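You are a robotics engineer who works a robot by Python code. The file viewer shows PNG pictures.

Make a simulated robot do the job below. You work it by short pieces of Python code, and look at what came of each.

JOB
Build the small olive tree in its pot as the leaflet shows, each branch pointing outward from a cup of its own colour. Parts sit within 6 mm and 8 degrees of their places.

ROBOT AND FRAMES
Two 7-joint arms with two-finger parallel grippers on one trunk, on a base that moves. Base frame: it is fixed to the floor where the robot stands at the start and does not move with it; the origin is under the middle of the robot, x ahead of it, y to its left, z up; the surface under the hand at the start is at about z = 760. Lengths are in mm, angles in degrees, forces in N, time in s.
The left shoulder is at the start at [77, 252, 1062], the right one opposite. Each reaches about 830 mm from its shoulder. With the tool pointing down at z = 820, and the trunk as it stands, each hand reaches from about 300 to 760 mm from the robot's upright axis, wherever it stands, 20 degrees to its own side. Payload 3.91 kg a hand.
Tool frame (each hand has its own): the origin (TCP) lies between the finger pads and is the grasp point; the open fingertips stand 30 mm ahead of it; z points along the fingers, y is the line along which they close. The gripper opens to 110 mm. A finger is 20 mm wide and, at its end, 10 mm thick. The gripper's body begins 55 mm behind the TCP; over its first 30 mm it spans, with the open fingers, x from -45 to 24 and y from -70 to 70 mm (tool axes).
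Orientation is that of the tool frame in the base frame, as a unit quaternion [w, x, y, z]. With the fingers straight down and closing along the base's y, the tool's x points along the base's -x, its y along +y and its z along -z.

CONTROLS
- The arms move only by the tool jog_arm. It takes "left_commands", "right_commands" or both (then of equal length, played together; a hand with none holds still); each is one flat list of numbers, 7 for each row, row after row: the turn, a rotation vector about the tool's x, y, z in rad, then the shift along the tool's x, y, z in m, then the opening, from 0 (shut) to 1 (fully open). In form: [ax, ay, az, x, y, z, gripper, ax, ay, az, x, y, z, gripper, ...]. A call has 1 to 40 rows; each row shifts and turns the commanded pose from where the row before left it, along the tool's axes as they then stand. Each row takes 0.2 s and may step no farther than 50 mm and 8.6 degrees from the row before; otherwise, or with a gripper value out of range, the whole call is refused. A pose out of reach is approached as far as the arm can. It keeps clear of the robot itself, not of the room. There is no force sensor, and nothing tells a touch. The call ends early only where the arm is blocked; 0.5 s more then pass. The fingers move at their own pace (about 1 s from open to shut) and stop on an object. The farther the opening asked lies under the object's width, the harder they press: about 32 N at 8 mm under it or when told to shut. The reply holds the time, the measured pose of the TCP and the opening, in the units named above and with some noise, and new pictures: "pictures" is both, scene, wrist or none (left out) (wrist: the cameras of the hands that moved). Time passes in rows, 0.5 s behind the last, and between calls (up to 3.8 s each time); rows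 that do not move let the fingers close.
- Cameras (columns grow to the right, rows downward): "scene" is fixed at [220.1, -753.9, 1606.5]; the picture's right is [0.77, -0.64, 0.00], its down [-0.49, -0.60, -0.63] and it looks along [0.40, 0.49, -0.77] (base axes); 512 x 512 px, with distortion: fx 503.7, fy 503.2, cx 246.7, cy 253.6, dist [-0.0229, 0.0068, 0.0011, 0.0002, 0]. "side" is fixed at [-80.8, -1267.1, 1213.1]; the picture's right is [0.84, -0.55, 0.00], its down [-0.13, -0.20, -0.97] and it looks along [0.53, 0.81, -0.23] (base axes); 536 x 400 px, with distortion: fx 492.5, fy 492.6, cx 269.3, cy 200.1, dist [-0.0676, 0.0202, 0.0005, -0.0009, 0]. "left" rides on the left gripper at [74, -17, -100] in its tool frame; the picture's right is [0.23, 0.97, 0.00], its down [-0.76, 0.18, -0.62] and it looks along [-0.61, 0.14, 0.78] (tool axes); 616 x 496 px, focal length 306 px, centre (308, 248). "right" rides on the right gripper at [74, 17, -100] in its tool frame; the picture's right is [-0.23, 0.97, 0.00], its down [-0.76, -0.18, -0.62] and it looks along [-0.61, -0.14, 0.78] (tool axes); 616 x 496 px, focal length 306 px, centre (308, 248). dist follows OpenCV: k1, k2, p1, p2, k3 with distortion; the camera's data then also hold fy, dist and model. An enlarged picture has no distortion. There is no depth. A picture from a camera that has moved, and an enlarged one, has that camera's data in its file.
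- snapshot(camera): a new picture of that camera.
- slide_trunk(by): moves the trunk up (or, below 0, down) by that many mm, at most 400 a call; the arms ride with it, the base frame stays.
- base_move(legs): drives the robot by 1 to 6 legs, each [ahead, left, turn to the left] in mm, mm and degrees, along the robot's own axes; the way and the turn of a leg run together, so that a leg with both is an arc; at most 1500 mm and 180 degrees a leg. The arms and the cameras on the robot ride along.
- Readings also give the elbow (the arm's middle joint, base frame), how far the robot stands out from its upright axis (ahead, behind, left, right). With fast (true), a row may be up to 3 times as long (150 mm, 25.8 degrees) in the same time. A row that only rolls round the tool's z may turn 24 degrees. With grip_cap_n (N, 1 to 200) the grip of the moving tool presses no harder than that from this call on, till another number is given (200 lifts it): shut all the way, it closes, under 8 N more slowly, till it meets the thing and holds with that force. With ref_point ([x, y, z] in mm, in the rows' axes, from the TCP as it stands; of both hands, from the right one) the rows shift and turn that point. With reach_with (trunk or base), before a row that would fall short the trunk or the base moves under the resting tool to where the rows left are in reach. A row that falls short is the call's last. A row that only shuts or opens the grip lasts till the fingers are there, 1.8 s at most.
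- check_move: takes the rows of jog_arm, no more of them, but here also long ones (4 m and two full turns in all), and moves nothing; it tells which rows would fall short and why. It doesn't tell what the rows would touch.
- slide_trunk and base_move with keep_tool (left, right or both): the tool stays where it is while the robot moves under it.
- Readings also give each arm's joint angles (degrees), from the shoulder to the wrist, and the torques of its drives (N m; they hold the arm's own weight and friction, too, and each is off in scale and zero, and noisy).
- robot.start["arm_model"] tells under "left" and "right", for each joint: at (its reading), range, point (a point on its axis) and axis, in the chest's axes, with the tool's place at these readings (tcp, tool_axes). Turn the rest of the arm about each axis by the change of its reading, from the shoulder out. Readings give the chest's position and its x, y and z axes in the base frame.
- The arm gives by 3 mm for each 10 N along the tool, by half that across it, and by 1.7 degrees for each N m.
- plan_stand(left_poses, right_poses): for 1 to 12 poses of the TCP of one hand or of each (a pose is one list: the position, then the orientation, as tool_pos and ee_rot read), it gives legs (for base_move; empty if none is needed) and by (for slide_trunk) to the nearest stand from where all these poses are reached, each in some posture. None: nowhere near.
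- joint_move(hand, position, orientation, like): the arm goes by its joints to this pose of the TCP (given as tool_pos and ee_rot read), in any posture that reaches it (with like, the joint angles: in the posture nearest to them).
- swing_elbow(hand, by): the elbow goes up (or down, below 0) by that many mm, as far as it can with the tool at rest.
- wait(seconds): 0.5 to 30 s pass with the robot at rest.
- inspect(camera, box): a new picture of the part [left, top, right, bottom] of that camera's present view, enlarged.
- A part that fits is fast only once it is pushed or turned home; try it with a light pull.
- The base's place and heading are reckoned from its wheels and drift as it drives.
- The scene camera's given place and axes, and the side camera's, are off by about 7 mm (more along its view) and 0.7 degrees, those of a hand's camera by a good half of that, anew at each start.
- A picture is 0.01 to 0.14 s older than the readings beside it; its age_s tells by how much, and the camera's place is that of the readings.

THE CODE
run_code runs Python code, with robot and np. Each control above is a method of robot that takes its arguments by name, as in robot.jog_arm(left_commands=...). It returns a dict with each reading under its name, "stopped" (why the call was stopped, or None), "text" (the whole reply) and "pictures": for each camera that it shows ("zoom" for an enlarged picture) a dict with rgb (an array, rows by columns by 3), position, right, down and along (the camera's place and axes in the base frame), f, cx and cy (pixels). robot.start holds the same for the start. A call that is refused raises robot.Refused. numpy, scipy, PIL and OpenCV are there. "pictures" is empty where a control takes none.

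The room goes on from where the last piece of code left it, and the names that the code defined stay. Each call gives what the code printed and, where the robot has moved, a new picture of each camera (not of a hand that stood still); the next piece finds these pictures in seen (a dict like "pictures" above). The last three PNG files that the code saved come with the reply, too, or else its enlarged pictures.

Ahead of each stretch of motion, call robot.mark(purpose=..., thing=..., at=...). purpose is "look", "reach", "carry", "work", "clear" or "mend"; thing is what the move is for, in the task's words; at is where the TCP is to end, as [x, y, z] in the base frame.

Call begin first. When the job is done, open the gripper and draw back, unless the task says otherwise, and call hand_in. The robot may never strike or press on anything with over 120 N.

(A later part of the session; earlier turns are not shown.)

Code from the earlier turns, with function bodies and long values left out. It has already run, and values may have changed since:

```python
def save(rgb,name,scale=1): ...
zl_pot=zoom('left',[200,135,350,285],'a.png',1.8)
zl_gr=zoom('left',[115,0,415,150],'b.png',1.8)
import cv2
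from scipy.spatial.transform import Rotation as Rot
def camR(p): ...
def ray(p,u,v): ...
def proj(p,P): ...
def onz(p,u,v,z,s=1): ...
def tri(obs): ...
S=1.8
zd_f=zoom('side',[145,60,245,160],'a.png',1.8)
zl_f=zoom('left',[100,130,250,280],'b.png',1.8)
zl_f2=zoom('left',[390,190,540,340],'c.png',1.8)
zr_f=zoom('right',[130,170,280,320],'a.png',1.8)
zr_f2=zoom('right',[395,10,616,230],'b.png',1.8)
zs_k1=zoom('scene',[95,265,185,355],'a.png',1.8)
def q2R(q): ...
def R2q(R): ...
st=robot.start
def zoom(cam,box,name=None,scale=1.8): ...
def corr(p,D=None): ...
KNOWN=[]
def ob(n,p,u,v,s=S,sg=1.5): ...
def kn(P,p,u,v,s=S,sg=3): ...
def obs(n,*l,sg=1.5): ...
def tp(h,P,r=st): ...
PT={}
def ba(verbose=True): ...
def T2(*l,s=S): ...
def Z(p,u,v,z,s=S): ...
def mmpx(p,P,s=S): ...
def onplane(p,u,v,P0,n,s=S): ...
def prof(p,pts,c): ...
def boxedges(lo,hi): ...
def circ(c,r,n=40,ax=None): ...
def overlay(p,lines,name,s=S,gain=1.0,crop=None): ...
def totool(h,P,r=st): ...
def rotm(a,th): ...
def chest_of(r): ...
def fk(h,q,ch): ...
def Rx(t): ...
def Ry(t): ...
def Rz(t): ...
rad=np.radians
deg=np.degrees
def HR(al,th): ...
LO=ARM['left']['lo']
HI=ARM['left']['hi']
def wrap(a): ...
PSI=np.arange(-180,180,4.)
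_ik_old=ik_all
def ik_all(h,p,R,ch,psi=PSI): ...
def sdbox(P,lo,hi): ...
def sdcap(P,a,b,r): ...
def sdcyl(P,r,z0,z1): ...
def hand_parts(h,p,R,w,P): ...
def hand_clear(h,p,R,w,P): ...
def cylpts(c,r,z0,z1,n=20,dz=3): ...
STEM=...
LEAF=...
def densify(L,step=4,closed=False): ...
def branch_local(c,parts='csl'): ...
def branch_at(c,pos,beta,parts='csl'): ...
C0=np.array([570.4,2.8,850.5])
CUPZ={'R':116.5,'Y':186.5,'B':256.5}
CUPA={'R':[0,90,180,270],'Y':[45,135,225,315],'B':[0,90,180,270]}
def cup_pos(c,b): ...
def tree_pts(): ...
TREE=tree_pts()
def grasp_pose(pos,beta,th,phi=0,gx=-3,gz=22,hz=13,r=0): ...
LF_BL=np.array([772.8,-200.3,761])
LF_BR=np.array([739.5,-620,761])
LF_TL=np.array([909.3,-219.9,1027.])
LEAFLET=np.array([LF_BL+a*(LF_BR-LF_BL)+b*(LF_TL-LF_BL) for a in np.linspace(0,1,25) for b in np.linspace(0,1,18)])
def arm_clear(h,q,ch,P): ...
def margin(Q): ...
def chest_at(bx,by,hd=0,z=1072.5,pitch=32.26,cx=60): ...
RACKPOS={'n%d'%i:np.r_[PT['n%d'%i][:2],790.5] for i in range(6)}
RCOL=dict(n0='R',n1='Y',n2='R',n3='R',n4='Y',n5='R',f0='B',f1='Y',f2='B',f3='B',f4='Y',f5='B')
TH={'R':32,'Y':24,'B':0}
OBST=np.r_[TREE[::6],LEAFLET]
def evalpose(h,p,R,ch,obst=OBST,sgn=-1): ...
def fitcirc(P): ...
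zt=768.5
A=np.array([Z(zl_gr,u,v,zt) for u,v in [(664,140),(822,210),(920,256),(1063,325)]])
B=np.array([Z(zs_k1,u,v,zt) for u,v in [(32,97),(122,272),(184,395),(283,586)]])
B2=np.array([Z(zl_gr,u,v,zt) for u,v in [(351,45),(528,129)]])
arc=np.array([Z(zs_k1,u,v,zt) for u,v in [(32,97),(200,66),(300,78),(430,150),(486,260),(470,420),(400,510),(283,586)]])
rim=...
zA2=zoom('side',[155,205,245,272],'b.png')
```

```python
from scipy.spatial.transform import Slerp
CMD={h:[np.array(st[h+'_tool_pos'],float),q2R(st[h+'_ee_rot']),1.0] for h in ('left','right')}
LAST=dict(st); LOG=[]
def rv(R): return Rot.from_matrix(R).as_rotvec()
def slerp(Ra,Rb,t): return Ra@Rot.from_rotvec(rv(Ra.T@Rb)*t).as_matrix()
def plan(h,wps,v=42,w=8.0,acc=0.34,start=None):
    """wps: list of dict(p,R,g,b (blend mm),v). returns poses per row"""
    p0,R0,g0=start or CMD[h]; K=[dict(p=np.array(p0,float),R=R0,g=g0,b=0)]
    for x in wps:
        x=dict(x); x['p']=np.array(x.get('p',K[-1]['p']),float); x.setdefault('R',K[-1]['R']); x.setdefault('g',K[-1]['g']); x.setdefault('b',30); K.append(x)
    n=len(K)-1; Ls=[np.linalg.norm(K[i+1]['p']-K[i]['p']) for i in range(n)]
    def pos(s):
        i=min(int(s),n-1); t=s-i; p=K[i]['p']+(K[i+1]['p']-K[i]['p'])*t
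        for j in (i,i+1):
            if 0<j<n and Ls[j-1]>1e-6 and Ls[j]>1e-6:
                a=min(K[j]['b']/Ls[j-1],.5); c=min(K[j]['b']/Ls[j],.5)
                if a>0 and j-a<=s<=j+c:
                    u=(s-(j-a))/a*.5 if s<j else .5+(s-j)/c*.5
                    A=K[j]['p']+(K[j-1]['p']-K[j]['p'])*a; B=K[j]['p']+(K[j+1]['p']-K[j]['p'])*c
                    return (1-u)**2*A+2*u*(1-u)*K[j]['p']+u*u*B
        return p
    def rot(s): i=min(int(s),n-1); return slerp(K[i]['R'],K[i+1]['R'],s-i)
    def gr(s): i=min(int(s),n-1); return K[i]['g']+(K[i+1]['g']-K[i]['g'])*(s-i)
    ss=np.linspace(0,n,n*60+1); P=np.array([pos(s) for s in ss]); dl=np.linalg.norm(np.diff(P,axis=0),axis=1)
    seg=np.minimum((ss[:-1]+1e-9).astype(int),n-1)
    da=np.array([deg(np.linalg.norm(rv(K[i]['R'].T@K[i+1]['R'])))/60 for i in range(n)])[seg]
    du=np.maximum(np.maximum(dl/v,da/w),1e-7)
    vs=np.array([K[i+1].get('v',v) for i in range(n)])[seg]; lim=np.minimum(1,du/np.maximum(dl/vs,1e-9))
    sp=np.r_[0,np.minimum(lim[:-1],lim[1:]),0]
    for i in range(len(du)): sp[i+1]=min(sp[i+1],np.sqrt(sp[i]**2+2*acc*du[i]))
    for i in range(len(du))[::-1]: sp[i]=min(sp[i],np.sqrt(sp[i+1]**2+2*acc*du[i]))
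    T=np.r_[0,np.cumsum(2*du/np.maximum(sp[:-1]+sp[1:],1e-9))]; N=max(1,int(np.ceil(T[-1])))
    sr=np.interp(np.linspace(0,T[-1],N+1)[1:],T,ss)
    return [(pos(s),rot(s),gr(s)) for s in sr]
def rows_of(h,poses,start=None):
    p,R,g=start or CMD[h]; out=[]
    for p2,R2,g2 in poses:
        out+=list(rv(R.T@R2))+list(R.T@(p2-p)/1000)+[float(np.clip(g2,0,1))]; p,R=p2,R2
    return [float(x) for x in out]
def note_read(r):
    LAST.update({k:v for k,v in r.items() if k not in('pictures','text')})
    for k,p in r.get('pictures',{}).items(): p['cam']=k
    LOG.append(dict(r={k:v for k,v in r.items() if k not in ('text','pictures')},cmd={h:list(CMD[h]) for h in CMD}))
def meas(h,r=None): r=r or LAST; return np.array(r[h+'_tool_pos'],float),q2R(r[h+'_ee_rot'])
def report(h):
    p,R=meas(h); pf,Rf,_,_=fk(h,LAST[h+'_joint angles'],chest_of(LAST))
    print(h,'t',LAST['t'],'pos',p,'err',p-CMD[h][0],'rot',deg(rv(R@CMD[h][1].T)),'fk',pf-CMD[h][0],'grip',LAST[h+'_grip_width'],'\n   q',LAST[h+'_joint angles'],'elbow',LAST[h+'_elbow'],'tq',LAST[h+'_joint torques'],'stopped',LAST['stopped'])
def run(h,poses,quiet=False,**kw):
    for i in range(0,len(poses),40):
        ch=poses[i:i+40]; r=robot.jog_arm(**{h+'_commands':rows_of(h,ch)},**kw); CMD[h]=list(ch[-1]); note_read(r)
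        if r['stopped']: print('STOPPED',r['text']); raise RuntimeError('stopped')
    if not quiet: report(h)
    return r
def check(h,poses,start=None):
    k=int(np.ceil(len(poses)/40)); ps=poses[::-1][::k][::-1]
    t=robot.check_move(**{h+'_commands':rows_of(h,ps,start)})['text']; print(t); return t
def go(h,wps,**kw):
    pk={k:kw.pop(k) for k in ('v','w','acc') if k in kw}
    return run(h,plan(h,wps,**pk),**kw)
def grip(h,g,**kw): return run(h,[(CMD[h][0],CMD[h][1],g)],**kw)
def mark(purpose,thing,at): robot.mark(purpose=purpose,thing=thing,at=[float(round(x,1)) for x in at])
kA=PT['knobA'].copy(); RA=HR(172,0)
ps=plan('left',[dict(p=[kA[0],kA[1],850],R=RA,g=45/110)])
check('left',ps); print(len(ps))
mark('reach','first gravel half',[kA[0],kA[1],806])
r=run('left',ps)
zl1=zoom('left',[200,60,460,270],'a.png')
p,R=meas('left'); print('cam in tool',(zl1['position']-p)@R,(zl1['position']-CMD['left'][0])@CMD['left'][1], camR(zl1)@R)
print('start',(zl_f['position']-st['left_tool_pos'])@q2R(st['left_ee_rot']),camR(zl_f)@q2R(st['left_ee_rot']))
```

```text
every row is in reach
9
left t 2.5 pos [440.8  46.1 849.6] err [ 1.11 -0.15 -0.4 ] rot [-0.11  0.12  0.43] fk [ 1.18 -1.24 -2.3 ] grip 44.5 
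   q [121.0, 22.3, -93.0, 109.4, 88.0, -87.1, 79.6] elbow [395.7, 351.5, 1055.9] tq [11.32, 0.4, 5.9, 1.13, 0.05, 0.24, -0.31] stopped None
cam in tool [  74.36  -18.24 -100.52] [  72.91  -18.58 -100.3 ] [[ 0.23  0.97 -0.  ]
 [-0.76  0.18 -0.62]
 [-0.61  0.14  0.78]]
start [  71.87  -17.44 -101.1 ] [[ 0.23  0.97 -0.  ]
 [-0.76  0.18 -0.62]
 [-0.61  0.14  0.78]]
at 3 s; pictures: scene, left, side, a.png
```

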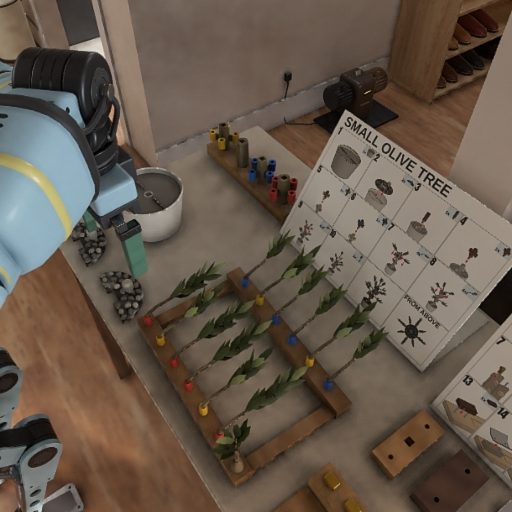

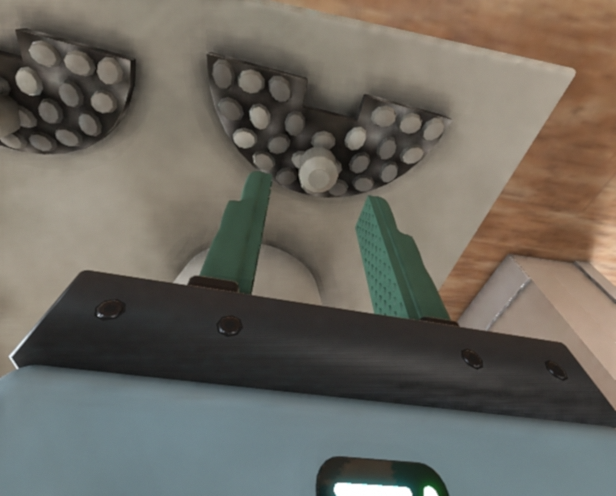

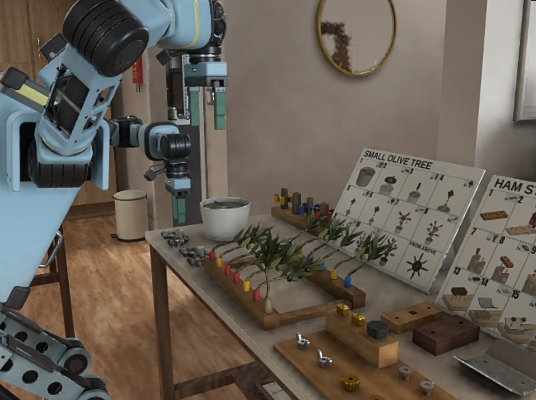

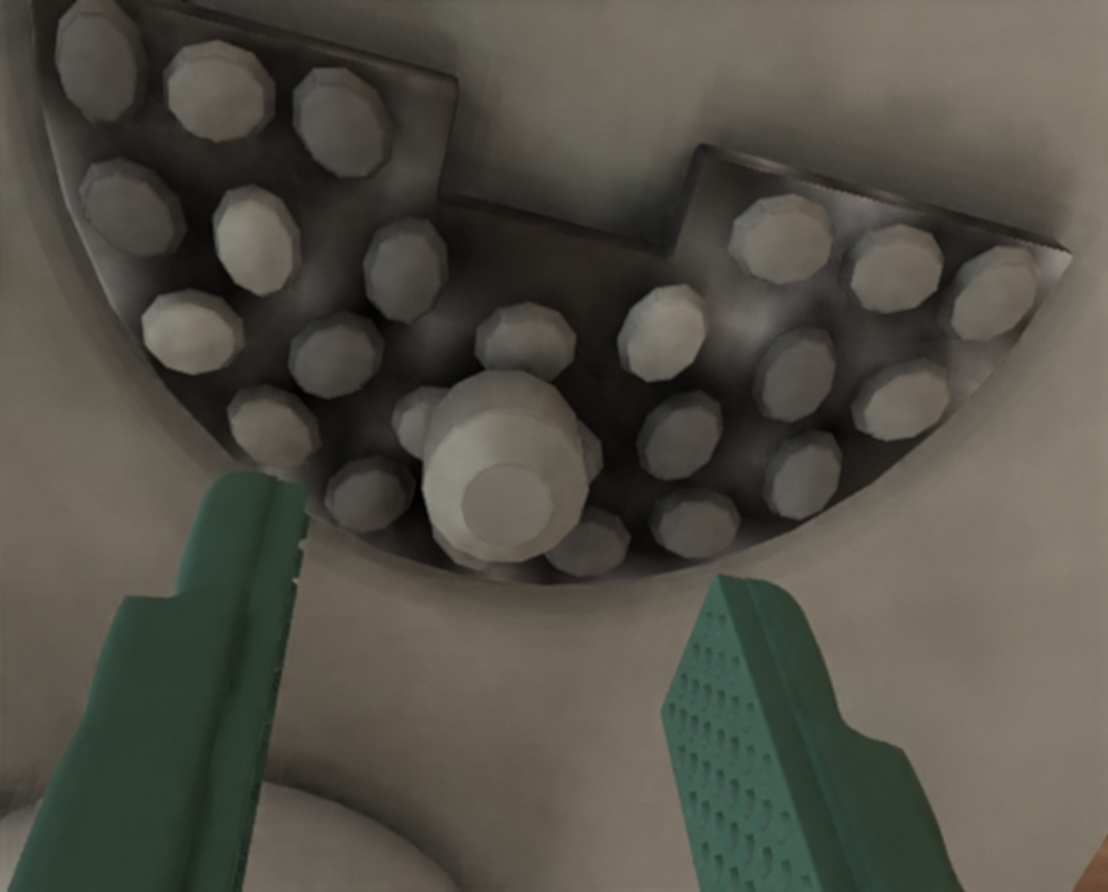

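```python
np.set_printoptions(precision=3,suppress=True,linewidth=170)
print(seen['left']['position'],zl1['position'],seen['left']['right'],zl1['right'])
for i in range(5):
    r=robot.wait(seconds=0.5); note_read(r); p,R=meas('left'); pf,Rf,_,_=fk('left',r['left_joint angles'],chest_of(r)); s=robot.snapshot(camera='left')['pictures']['left']
    print(p,deg(rv(R@RA.T)),'fk',pf,deg(rv(Rf@RA.T)),'cam',s['position'],s['right'],s['along'],r['chest position'],r['robot x, y, heading'])
print(Z(zl1,507,503,793.3),Z(zl1,458,80,768.5),Z(zl1,700,150,768.5),Z(zl1,1072,256,768.5))
```

```text
[364.9  38.  950.3] [364.9  38.  950.3] [-0.096  0.995 -0.002] [-0.096  0.995 -0.002]
[440.8  46.1 849.5] [-0.106  0.122  0.433] fk [440.872  45.016 847.698] [-0.024  0.185  0.425] cam [365.   38.  950.2] [-0.096  0.995 -0.001] [ 0.618  0.059 -0.784] [60.4, -0.5, 1073.1] [0.0, -2.5, -0.0]
[440.8  46.2 849.5] [-0.106  0.122  0.433] fk [440.872  45.016 847.698] [-0.024  0.185  0.425] cam [365.   38.  950.2] [-0.096  0.995 -0.001] [ 0.618  0.059 -0.784] [60.4, -0.5, 1073.1] [0.0, -2.5, -0.0]
[440.8  46.2 849.6] [-0.106  0.122  0.433] fk [440.872  45.016 847.698] [-0.024  0.185  0.425] cam [365.   38.  950.3] [-0.096  0.995 -0.001] [ 0.618  0.059 -0.784] [60.4, -0.5, 1073.1] [0.0, -2.5, -0.0]
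[440.8  46.2 849.6] [-0.106  0.122  0.433] fk [440.872  45.016 847.698] [-0.024  0.185  0.425] cam [365.   38.  950.3] [-0.096  0.995 -0.001] [ 0.618  0.059 -0.784] [60.4, -0.5, 1073.1] [0.0, -2.5, -0.0]
[440.8  46.2 849.6] [-0.106  0.122  0.433] fk [440.872  45.016 847.698] [-0.024  0.185  0.425] cam [365.   38.  950.3] [-0.096  0.995 -0.001] [ 0.618  0.059 -0.784] [60.4, -0.5, 1073.1] [0.0, -2.5, -0.0]
[437.725  47.185 793.3  ] [394.788  36.737 768.5  ] [399.617  67.66  768.5  ] [407.442 118.947 768.5  ]
at 5 s; pictures: scene, side
```

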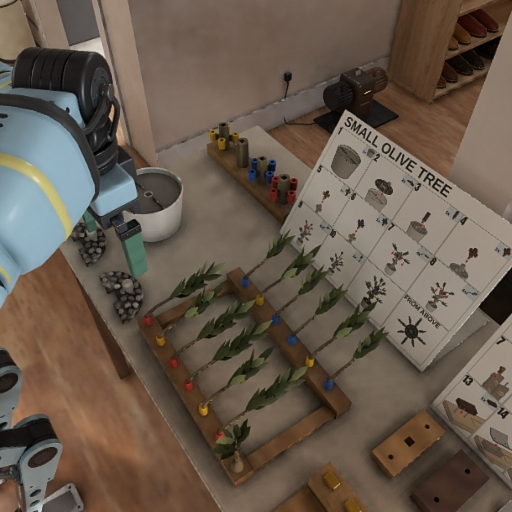

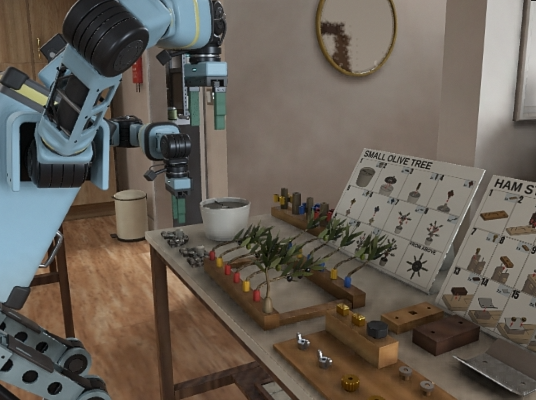

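```python
def nominal(h):
    s=-1 if h=='left' else 1; a=rad(13.13); pz=0.782; ph=np.sqrt(1-pz*pz)
    along=np.array([-ph*np.cos(a),-s*ph*np.sin(a),pz]); right=np.array([-s*np.sin(a),np.cos(a),0]); down=np.cross(along,right)
    return np.array([73.7,s*17.2,-100.3]),np.array([right,down,along])
NOM={h:nominal(h) for h in ('left','right')}
def toolpose(p):
    t,Rc=NOM[p['cam']]; R=camR(p).T@Rc; return np.array(p['position'])-R@t,R
def now(h):
    p=robot.snapshot(camera=h)['pictures'][h]; p['cam']=h; return toolpose(p)
def in_tool(p,P): t,R=toolpose(p); return t+R@np.array(P,float)
zl1['cam']='left'
print(toolpose(zl_f)[0],toolpose(zr_f)[0],toolpose(zl1)[0],deg(rv(toolpose(zl1)[1]@RA.T)))
KNOWN.clear()
for P,p,u,v,sg in [([10,-55,30],zl_f,692,173,6),([-10,-55,30],zl_f,689,398,6),([10,55,30],zl_f2,355,110,6),([-10,55,30],zl_f2,249,293,6),
                   ([10,-55,30],zr_f,486,220,6),([-10,-55,30],zr_f,584,403,6),([10,55,30],zr_f2,344,600,5),([-10,55,30],zr_f2,343,750,5),
                   ([10,22.4,30],zl1,720,575,4),([-10,22.4,30],zl1,661,710,4),([10,-22.4,30],zl1,308,486,4)]:
    kn(in_tool(p,P),p,u,v,sg=sg)
kn(in_tool(zl_f,[10,55,30]),zd_f,280,605);kn(in_tool(zl_f,[-10,55,30]),zd_f,327,603)
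kn(in_tool(zr_f,[10,55,30]),zd_f,461,470);kn(in_tool(zr_f,[-10,55,30]),zd_f,517,467)
ob('knobA',zl1,507,503,sg=2); ob('gA1',zl1,458,80,sg=4)
obs('gA2',(zl_gr,1063,325),(zl1,1072,256),(zA2,64,293),sg=3)
sd=ba()
for n in ('pot','knobA','knobB','k1b','k3','topT'): print(n,PT[n],sd[n])
zd1=zoom('side',[150,170,240,250],'a.png')
t,R=toolpose(zl1); L=[]
for s in (1,-1): L+=[(e@R.T+t,'cyan') for e in boxedges((-10,s*22.4,3),(10,s*32.4,30))]
overlay(zd1,L,'a.png',gain=1.3)
```

```text
[ 432.568   13.618 1069.923] [ 368.659 -318.453 1149.492] [439.977  45.104 849.798] [-0.1    0.145  0.383]
rms 0.5984636211256652
scene [ 0.693 -0.488  0.483 10.209 -3.733 18.449] +- [0.189 0.166 0.155 2.76  3.152 2.819]
side [ 0.148 -0.619  0.325  2.036  4.655  1.35 ] +- [0.12  0.099 0.146 2.213 2.738 4.448]
left [ 0.248  0.228  0.045 -4.544  0.081  3.567] +- [0.105 0.122 0.114 0.381 0.349 0.515]
right [ 0.226 -0.07  -0.168 -0.06   1.022  1.701] +- [0.137 0.121 0.09  0.52  0.514 0.69 ]
  big ('pot', 'side', array([ 2.337, -0.148]))
  big ('knobA', 'scene', array([-2.963,  0.014]))
pot [571.264   3.588 849.944] [0.942 0.551 1.096]
knobA [440.023  47.114 792.649] [0.669 0.353 1.291]
knobB [ 427.286 -127.238  793.723] [0.703 0.581 1.235]
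k1b [ 357.265 -560.18   760.737] [1.198 1.519 1.688]
k3 [ 396.02  -214.774  790.843] [0.741 0.659 1.43 ]
topT [833.969   5.224 859.195] [2.11  2.196 1.59 ]
at 5 s; pictures: a.png
```

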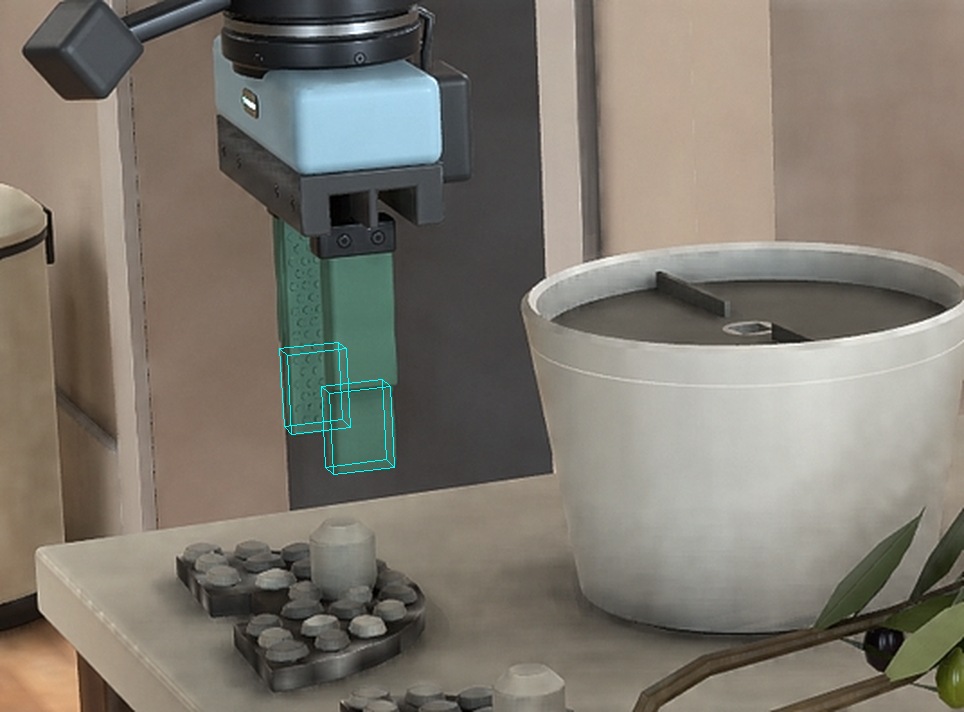

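```python
def off(h): return now(h)[0]-CMD[h][0]
o=off('left'); print(o)
tgt=np.array([PT['knobA'][0],PT['knobA'][1],806.5])
ps=plan('left',[dict(p=tgt-o,g=36/110)])
r=run('left',ps+[(ps[-1][0],ps[-1][1],0)])
zl2=zoom('left',[180,60,500,320],'a.png'); print(toolpose(zl2)[0])
zd2=zoom('side',[150,190,240,260],'b.png')
```

```text
[ 0.361 -1.127 -0.221]
left t 6.8 pos [441.3  48.  804.9] err [ 1.638 -0.242 -1.821] rot [-0.106  0.122  0.433] fk [ 1.967 -0.761 -2.297] grip 21.2 
   q [116.7, 22.4, -95.7, 108.4, 82.9, -84.2, 79.0] elbow [396.7, 350.4, 1024.7] tq [11.65, 0.59, 5.35, 1.92, 0.18, 0.0, -0.18] stopped None
[441.653  48.779 804.418]
at 7 s; pictures: scene, left, side, a.png, b.png
```

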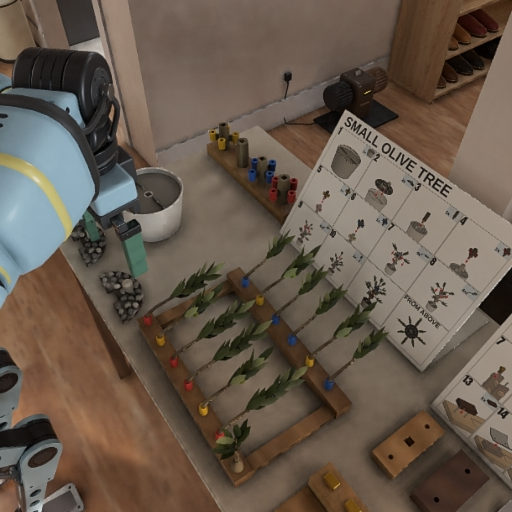

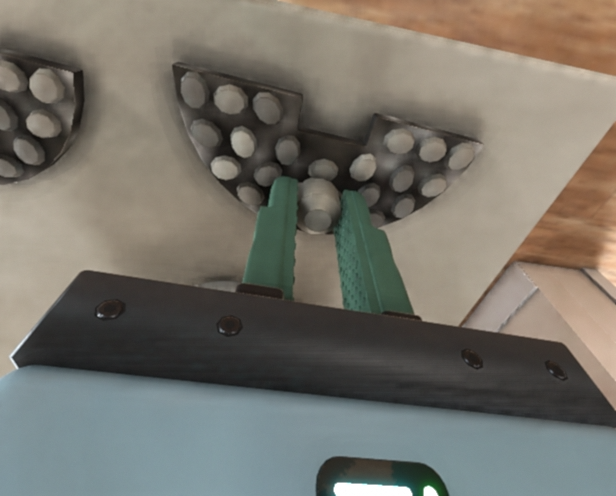

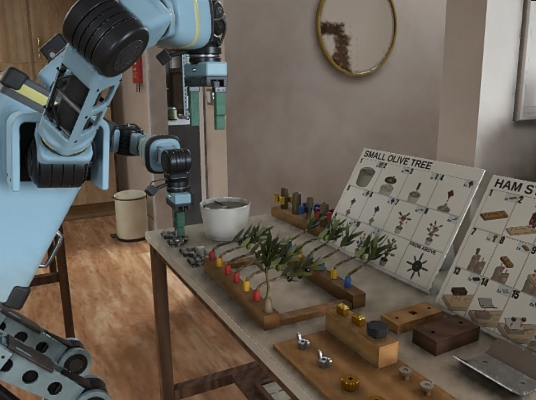

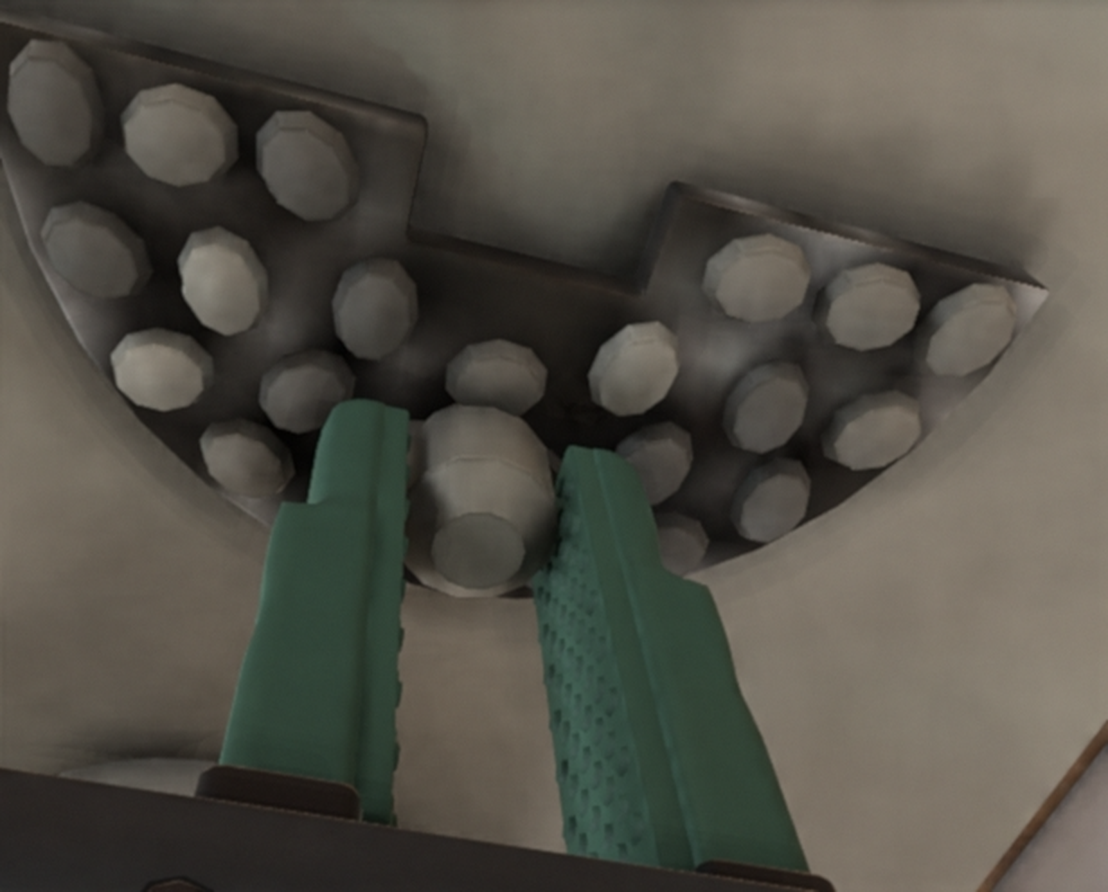

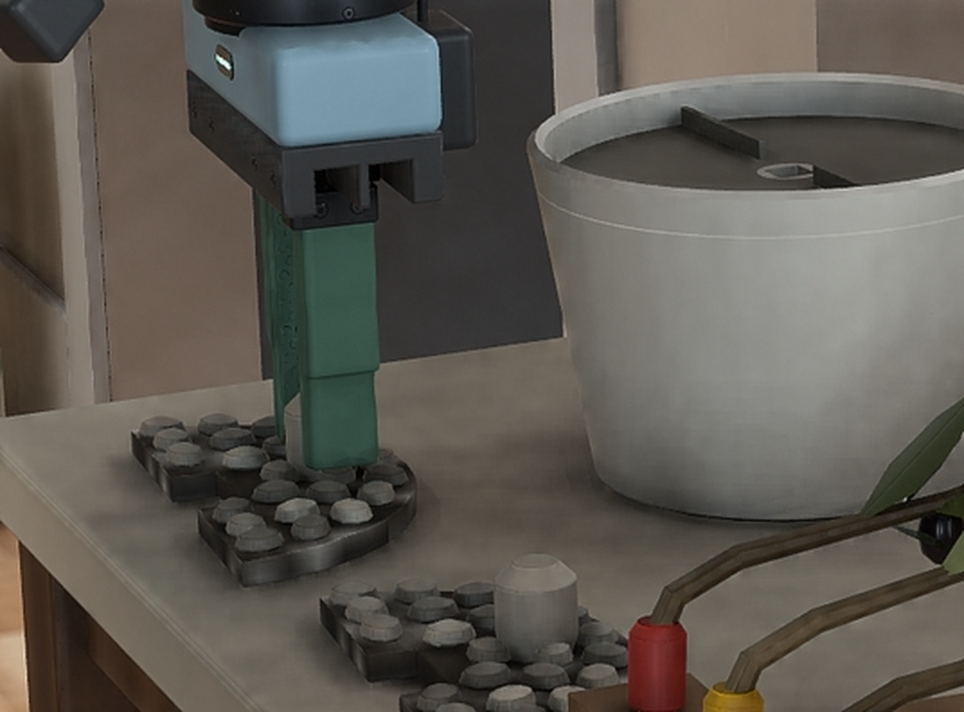

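```python
def gray(p): 
    if '_g' not in p: p['_g']=cv2.cvtColor(np.asarray(p['rgb']).astype(np.uint8),cv2.COLOR_RGB2GRAY).astype(np.float32)
    return p['_g']
def patch(p,P,e1,e2,half,res):
    g=np.arange(-half,half+1e-9,res); U,V=np.meshgrid(g,g); X=np.array(P)+U[...,None]*e1+V[...,None]*e2
    uv=(proj(corr(p),X)-0.5).astype(np.float32); return cv2.remap(gray(p),uv[...,0],uv[...,1],cv2.INTER_CUBIC,borderValue=0)
def match(p1,P1,p2,P2,e1,e2,half=15,search=5,res=0.2):
    a=patch(p1,P1,e1,e2,half,res); b=patch(p2,P2,e1,e2,half+search,res)
    m=cv2.matchTemplate(b,a,cv2.TM_CCOEFF_NORMED); j,i=np.unravel_index(m.argmax(),m.shape)
    def sub(f): d=f[0]-2*f[1]+f[2]; return 0 if abs(d)<1e-9 else .5*(f[0]-f[2])/d
    di=sub(m[j,i-1:i+2]) if 0<i<m.shape[1]-1 else 0; dj=sub(m[j-1:j+2,i]) if 0<j<m.shape[0]-1 else 0
    return np.array([(i+di)*res-search,(j+dj)*res-search]),float(m.max())
P1=in_tool(zl1,[0,-53,-72]); dcmd=CMD['left'][0]-np.array([kA[0],kA[1],850])
Rs=camR(corr(zd1)); ray1=P1-corr(zd1)['position']; ray1/=np.linalg.norm(ray1); e1=np.cross(ray1,[0,0,1]); e1/=np.linalg.norm(e1); e2=np.cross(ray1,e1)
print('e',e1,e2,'true-cmd',match(zd1,P1,zd2,P1+dcmd,e1,e2,half=12))
for nm,d in (('cam',toolpose(zl2)[0]-toolpose(zl1)[0]),('read',np.array([441.3-440.8,48-46.15,804.9-849.55])),('fk',dcmd+np.array([1.967-1.18,-.761+1.24,0]))): print(nm,(d-dcmd)@e1,(d-dcmd)@e2)
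def toT(p,u,v,z,s=S):
    t,R=toolpose(p); o,d=ray(corr(p),u/s,v/s); o=(o-t)@R; d=d@R; return o+d*(z-o[2])/d[2]
zp=805.4-768.5
c=np.array([toT(zl2,u,v,zp) for u,v in [(427,126),(676,190),(1047,290),(410,240),(642,297)]]); print(c, deg(np.arctan2(*(c[2]-c[0])[:2])))
print('knob',toT(zl2,478,551,805.4-793))
```

```text
e [ 0.926 -0.376  0.   ] [-0.077 -0.191 -0.979] true-cmd (array([ 0.473, -0.196]), 0.9909794926643372)
cam 0.9420584300715841 1.601470329125508
read 0.5394366818611701 1.3265335134042322
fk 0.5488760282153569 -0.1523768021631942
[[ 42.345 -16.122  36.9  ]
 [ 42.298  14.946  36.9  ]
 [ 41.686  66.062  36.9  ]
 [ 29.109 -15.334  36.9  ]
 [ 28.907  15.418  36.9  ]] -0.4592242142233356
knob [ 1.532 -0.211 12.4  ]
at 7 s; pictures: none, as the robot has not moved
```

```python
OFF={'left':np.array([1.3,-0.2,-0.7]),'right':np.array([1.2,0.4,0.5])}
C0=np.array([571.0,3.3,850.3])
tg=np.array([C0[0]+44.8,C0[1]+0.5,895.6])-OFF['left']
p=CMD['left'][0]
mark('carry','first gravel half',tg)
r=go('left',[dict(p=p+[0,0,132],b=35),dict(p=tg+[0,0,42],R=HR(180.6,0),b=30),dict(p=tg+[0,0,14])],w=8)
zl3=zoom('left',[150,0,520,300],'a.png'); print(toolpose(zl3)[0]-CMD['left'][0])
zs3=zoom('scene',[110,150,200,240],'b.png'); zd3=zoom('side',[185,170,275,240],'c.png')
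```

```text
left t 9.6 pos [614.2   3.6 910.5] err [-0.3 -0.4  0.2] rot [ 0.001 -0.115  0.202] fk [0.183 1.385 0.898] grip 21.2 
   q [126.7, 2.3, -89.8, 56.3, 93.3, -92.6, 54.9] elbow [409.9, 237.2, 1083.6] tq [14.85, 0.17, 4.74, 0.46, -0.02, 0.15, -0.24] stopped None
[0.108 1.212 1.185]
at 10 s; pictures: scene, left, side, a.png, b.png, c.png
```

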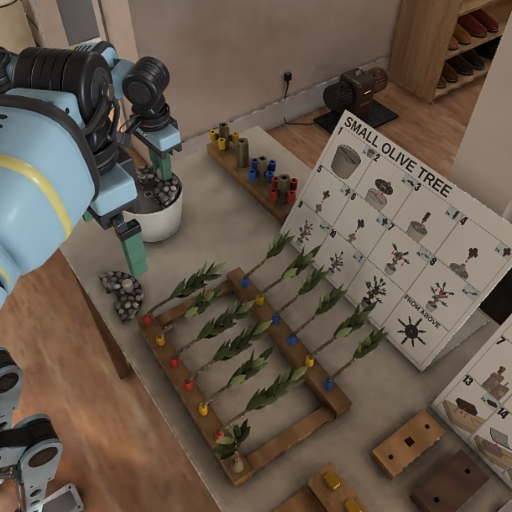

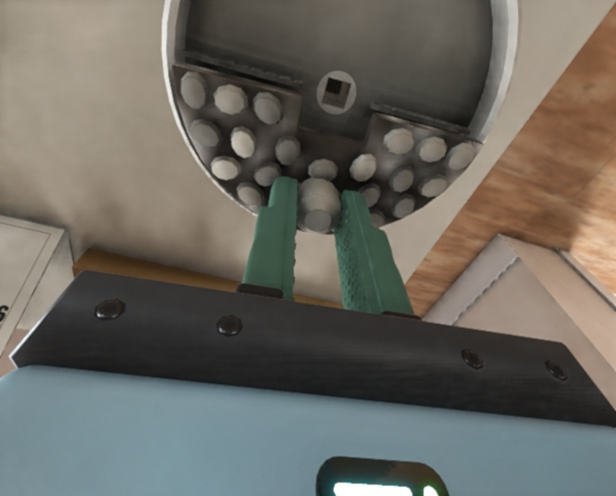

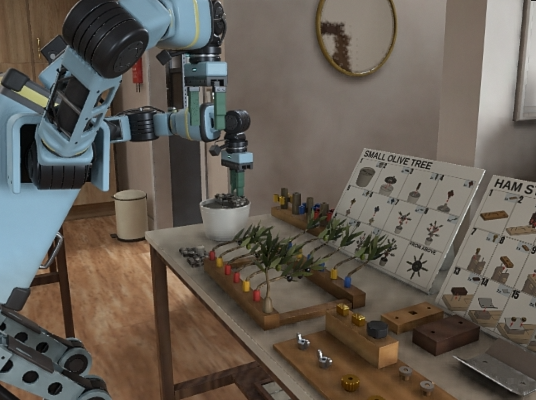

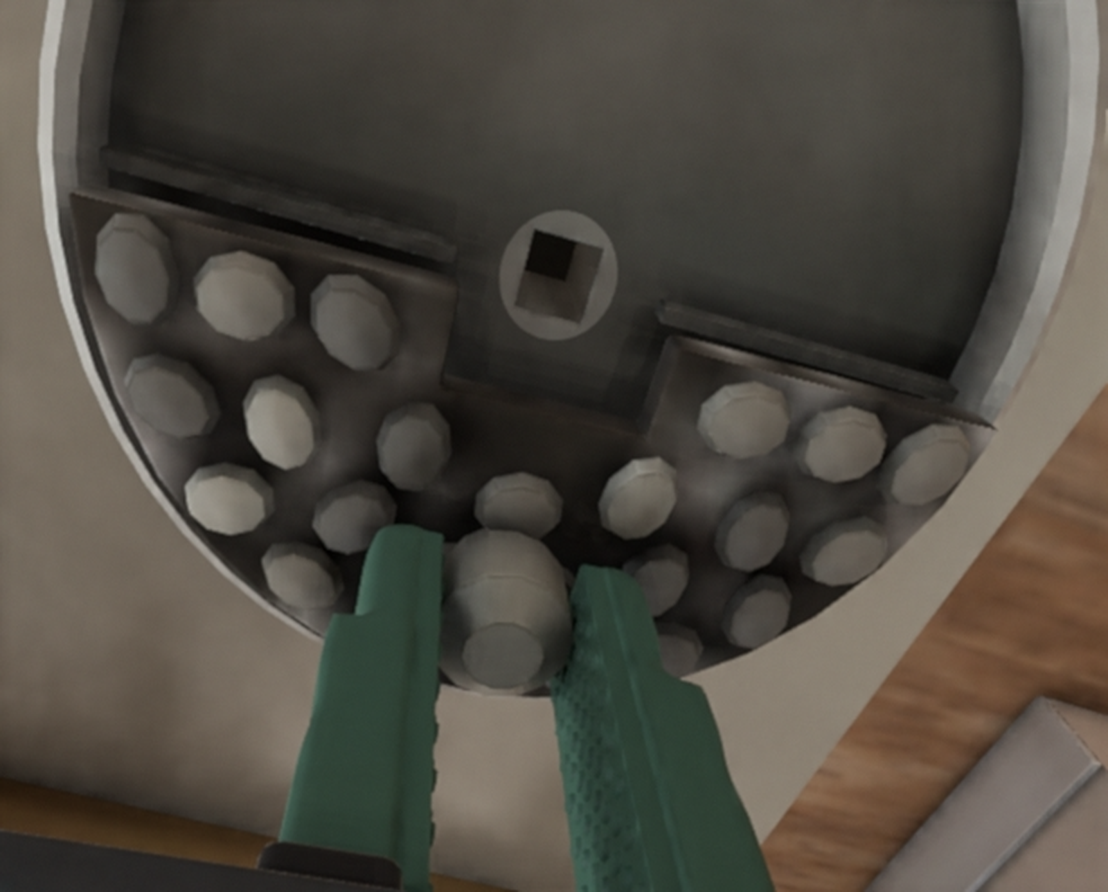

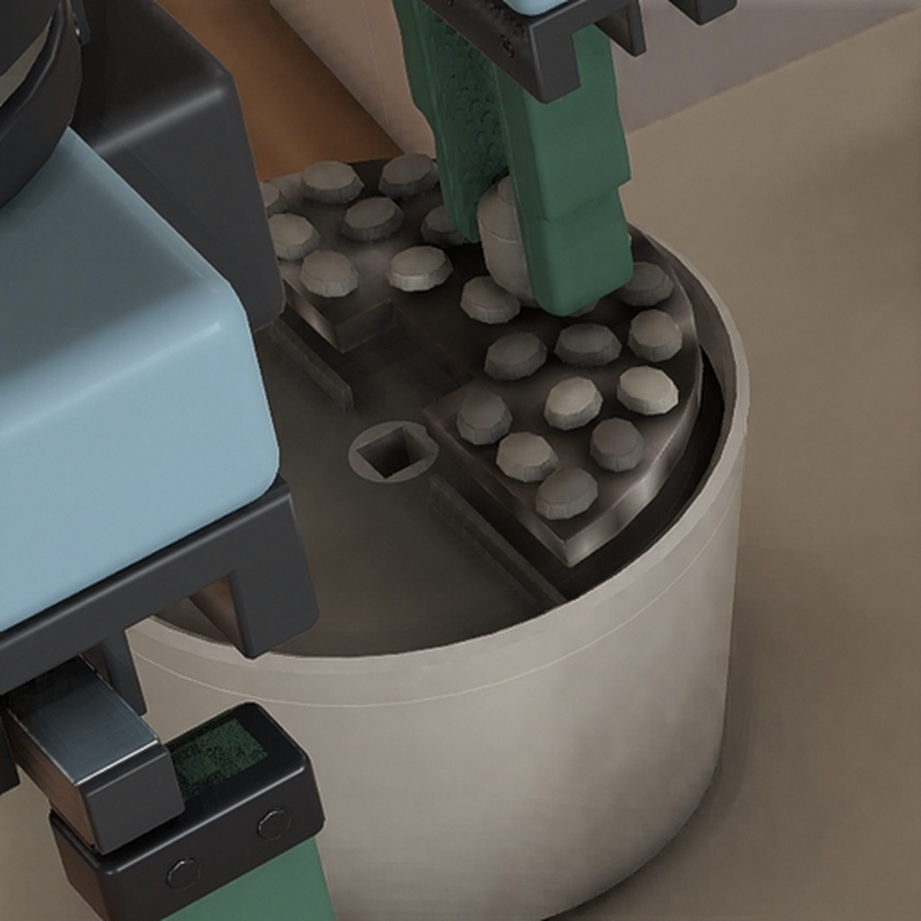

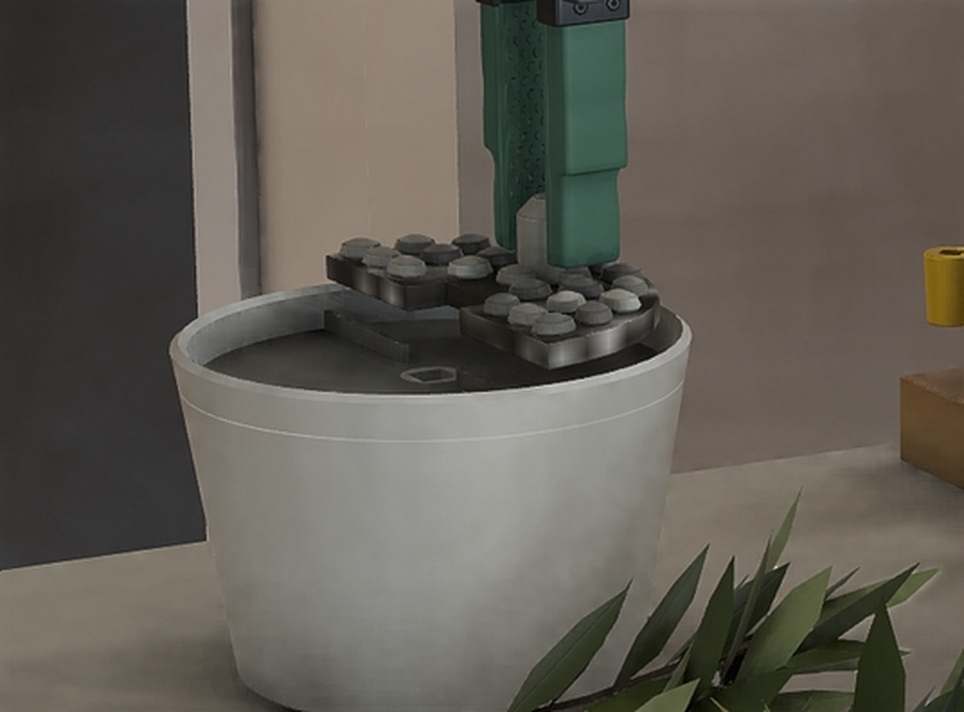

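```python
zs_=910.9-850.3
sq=np.array([toT(zl3,u,v,zs_) for u,v in [(532,229),(604,247),(581,323),(514,305)]]); print(sq,sq.mean(0),np.linalg.norm(np.roll(sq,-1,0)-sq,axis=1))
rib=np.array([toT(zl3,u,v,zs_-6) for u,v in [(103,155),(453,250),(659,309),(952,389)]]); print(rib,deg(np.arctan2(*(rib[3]-rib[0])[:2])))
c=np.array([toT(zl3,u,v,37.5) for u,v in [(70,196),(457,292),(668,342),(997,429)]]); print(c,deg(np.arctan2(*(c[3]-c[0])[:2])))
arc=np.array([toT(zl3,u,v,37.5) for u,v in [(70,196),(100,370),(185,525),(300,625),(520,697),(700,671),(830,612),(930,525),(997,429)]]); print(fitcirc(arc))
arc=np.array([toT(zl3,u,v,zs_) for u,v in [(125,5),(108,140),(1020,10),(1020,150),(995,280),(955,372)]]); print(fitcirc(arc))
print('fixed: corner',T2((zs3,564,543),(zd3,549,343)),T2((zs3,423,410),(zd3,459,308)),'hole',T2((zs3,393,452),(zd3,428,375)))
```

```text
[[48.037 -6.109 60.6  ]
 [48.209  5.452 60.6  ]
 [36.804  5.289 60.6  ]
 [36.94  -6.04  60.6  ]] [42.498 -0.352 60.6  ] [11.563 11.406 11.33  11.097]
[[ 43.945 -68.217  54.6  ]
 [ 43.504 -17.456  54.6  ]
 [ 42.798  15.488  54.6  ]
 [ 42.264  66.577  54.6  ]] -0.7145875900384754
[[ 41.358 -67.123  37.5  ]
 [ 41.647 -16.233  37.5  ]
 [ 42.115  14.131  37.5  ]
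 [ 41.708  66.487  37.5  ]] 0.15008977166411241
(array([43.977, -0.445]), np.float64(67.3774530274311), array([-0.649,  0.363,  0.719, -0.068, -0.501, -0.688,  0.652,  0.56 , -0.407]))
(array([42.42 , -0.205]), np.float64(69.23711246910966), array([ 0.062, -0.06 ,  0.073, -0.217,  0.164, -0.023]))
fixed: corner [573.051 -65.385 873.494] [572.17  -13.767 873.556] hole [570.821   3.501 850.114]
at 10 s; pictures: none, as the robot has not moved
```

```python
p=CMD['left'][0]
r=go('left',[dict(p=p+[1.2,0,-3],R=HR(179.8,0),b=2),dict(p=p+[1.2,0,-15.3])],v=10)
zl4=zoom('left',[150,0,520,300],'a.png'); zs4=zoom('scene',[110,150,200,240],'b.png')
```

```text
left t 10.8 pos [617.    4.6 895. ] err [ 1.3  0.6 -0. ] rot [-0.    -0.115  0.2  ] fk [1.403 1.742 0.782] grip 21.2 
   q [125.2, 2.2, -90.1, 55.9, 92.2, -91.4, 53.7] elbow [408.9, 236.6, 1076.7] tq [13.99, 1.26, 5.07, 0.35, 0.12, 0.19, -0.28] stopped None
at 11 s; pictures: scene, left, side, a.png, b.png
```

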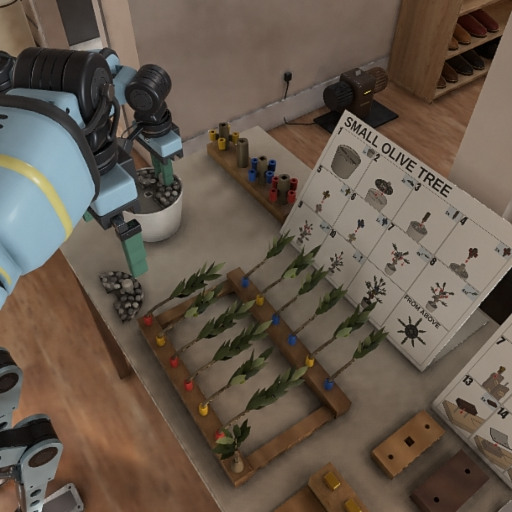

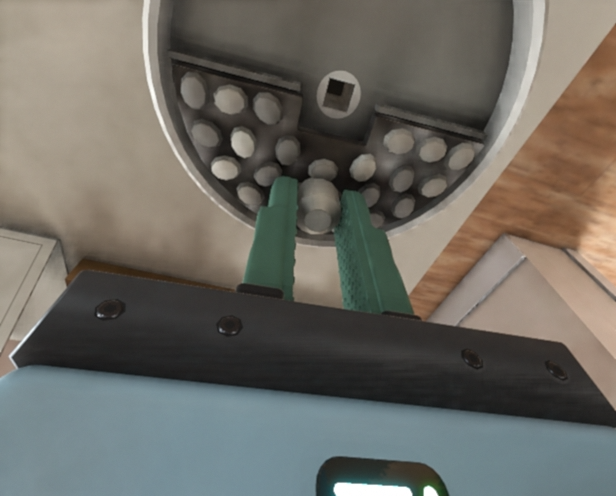

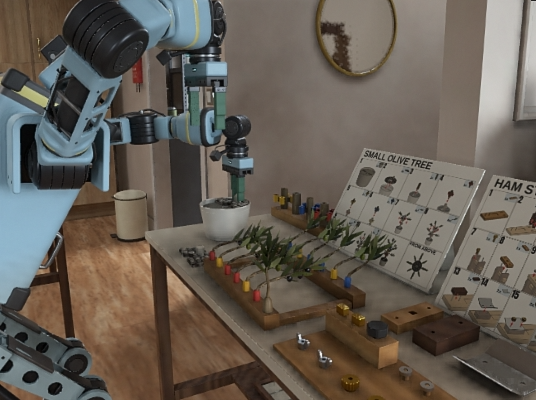

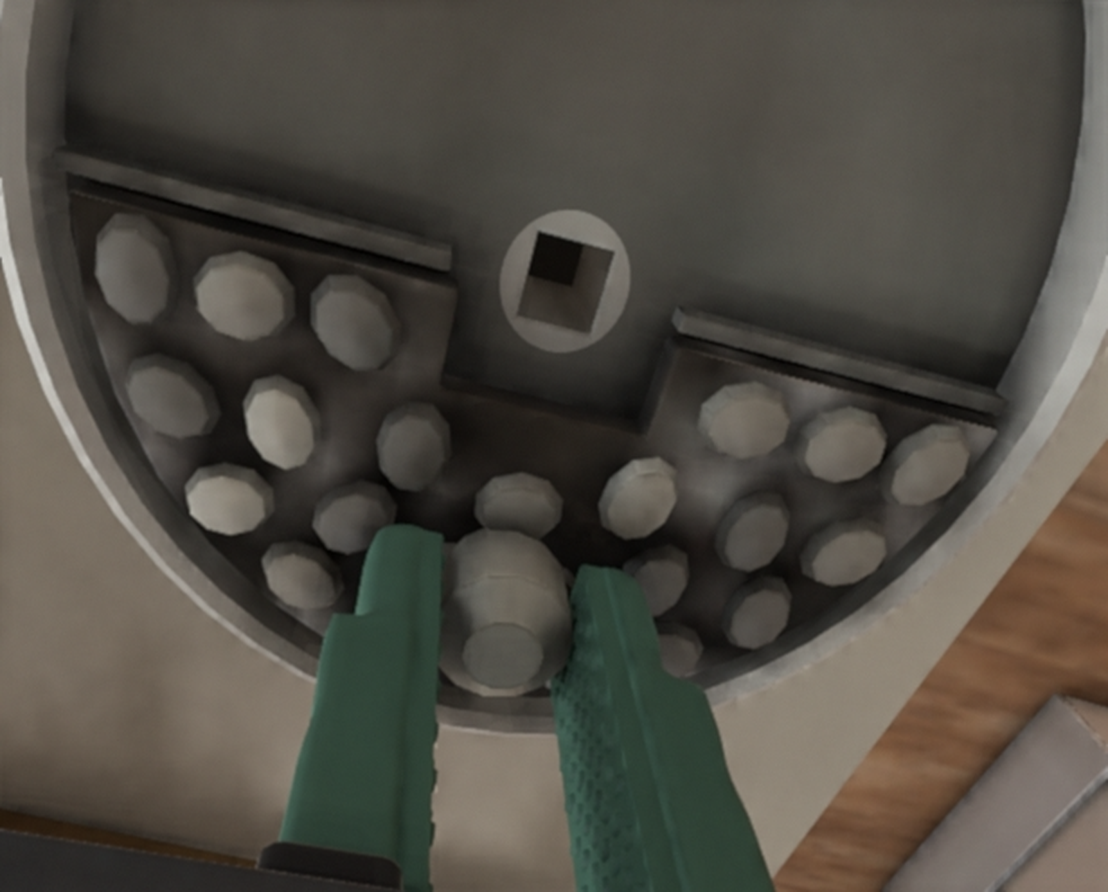

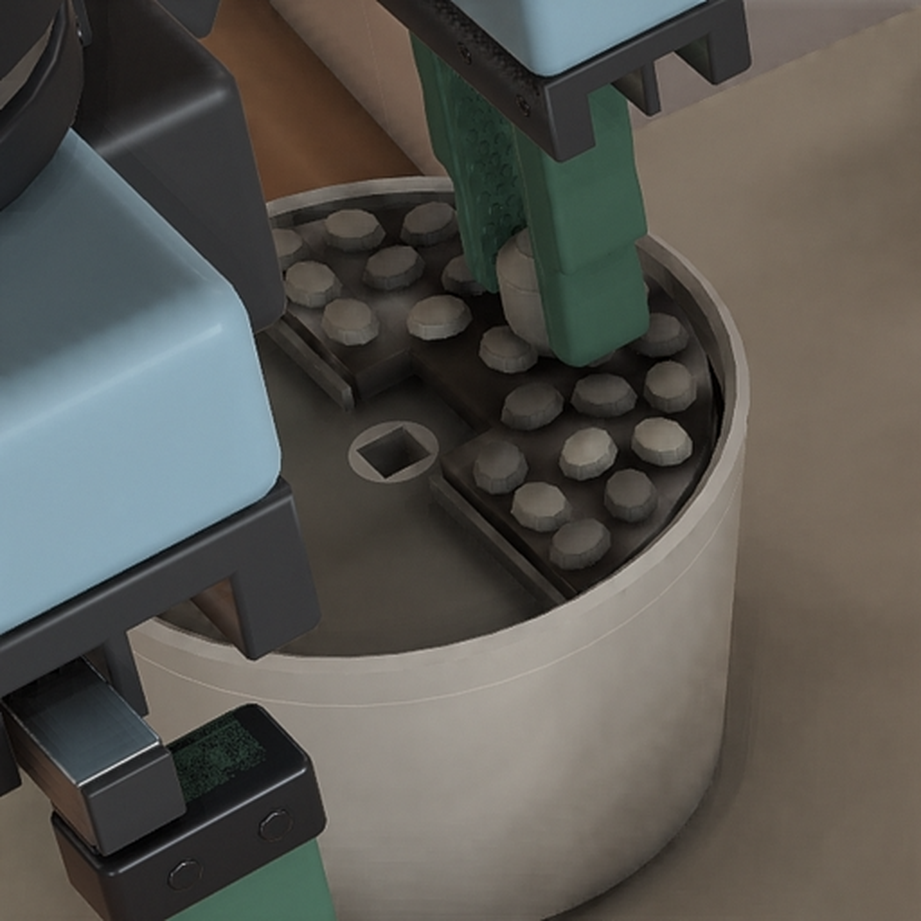

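```python
p=CMD['left'][0].copy(); R=CMD['left'][1]
r=run('left',[(p+[0,0,-2.5],R,0),(p+[0,0,-2.5],R,0)])
mark('clear','first gravel half',p+[0,0,50])
r=run('left',[(p+[0,0,-2.5],R,38/110)],quiet=True)
kB=PT['knobB'].copy()
mark('reach','second gravel half',[kB[0],kB[1],806])
ps=plan('left',[dict(p=p+[0,0,55],b=25,g=40/110),dict(p=[480,-95,935],R=HR(240,0),b=50),dict(p=np.array([kB[0],kB[1],836])-[1,0,0],R=HR(261,0))])
check('left',ps)
r=run('left',ps)
zl5=zoom('left',[150,20,520,320],'a.png'); zs5=zoom('scene',[110,150,200,240],'b.png')
```

```text
left t 11.3 pos [617.2   4.8 894.7] err [1.5 0.8 2.2] rot [-0.114  0.115  0.2  ] fk [1.578 1.934 3.163] grip 21.2 
   q [125.1, 2.1, -90.0, 55.5, 92.3, -91.5, 53.4] elbow [411.3, 232.8, 1077.5] tq [13.21, 0.17, 3.85, 0.57, 0.1, 0.07, -0.27] stopped None
every row is in reach
left t 15.4 pos [ 427.8 -127.8  836.3] err [ 1.514 -0.562  0.3  ] rot [ 0.162 -0.013  0.401] fk [ 3.239 -1.728  0.297] grip 39.9 
   q [122.0, -7.9, -96.2, 82.9, 90.5, -84.0, 172.2] elbow [404.1, 181.2, 1059.1] tq [11.28, 0.67, 5.79, 0.91, -0.06, 0.27, -0.21] stopped None
at 15 s; pictures: scene, left, side, a.png, b.png
```

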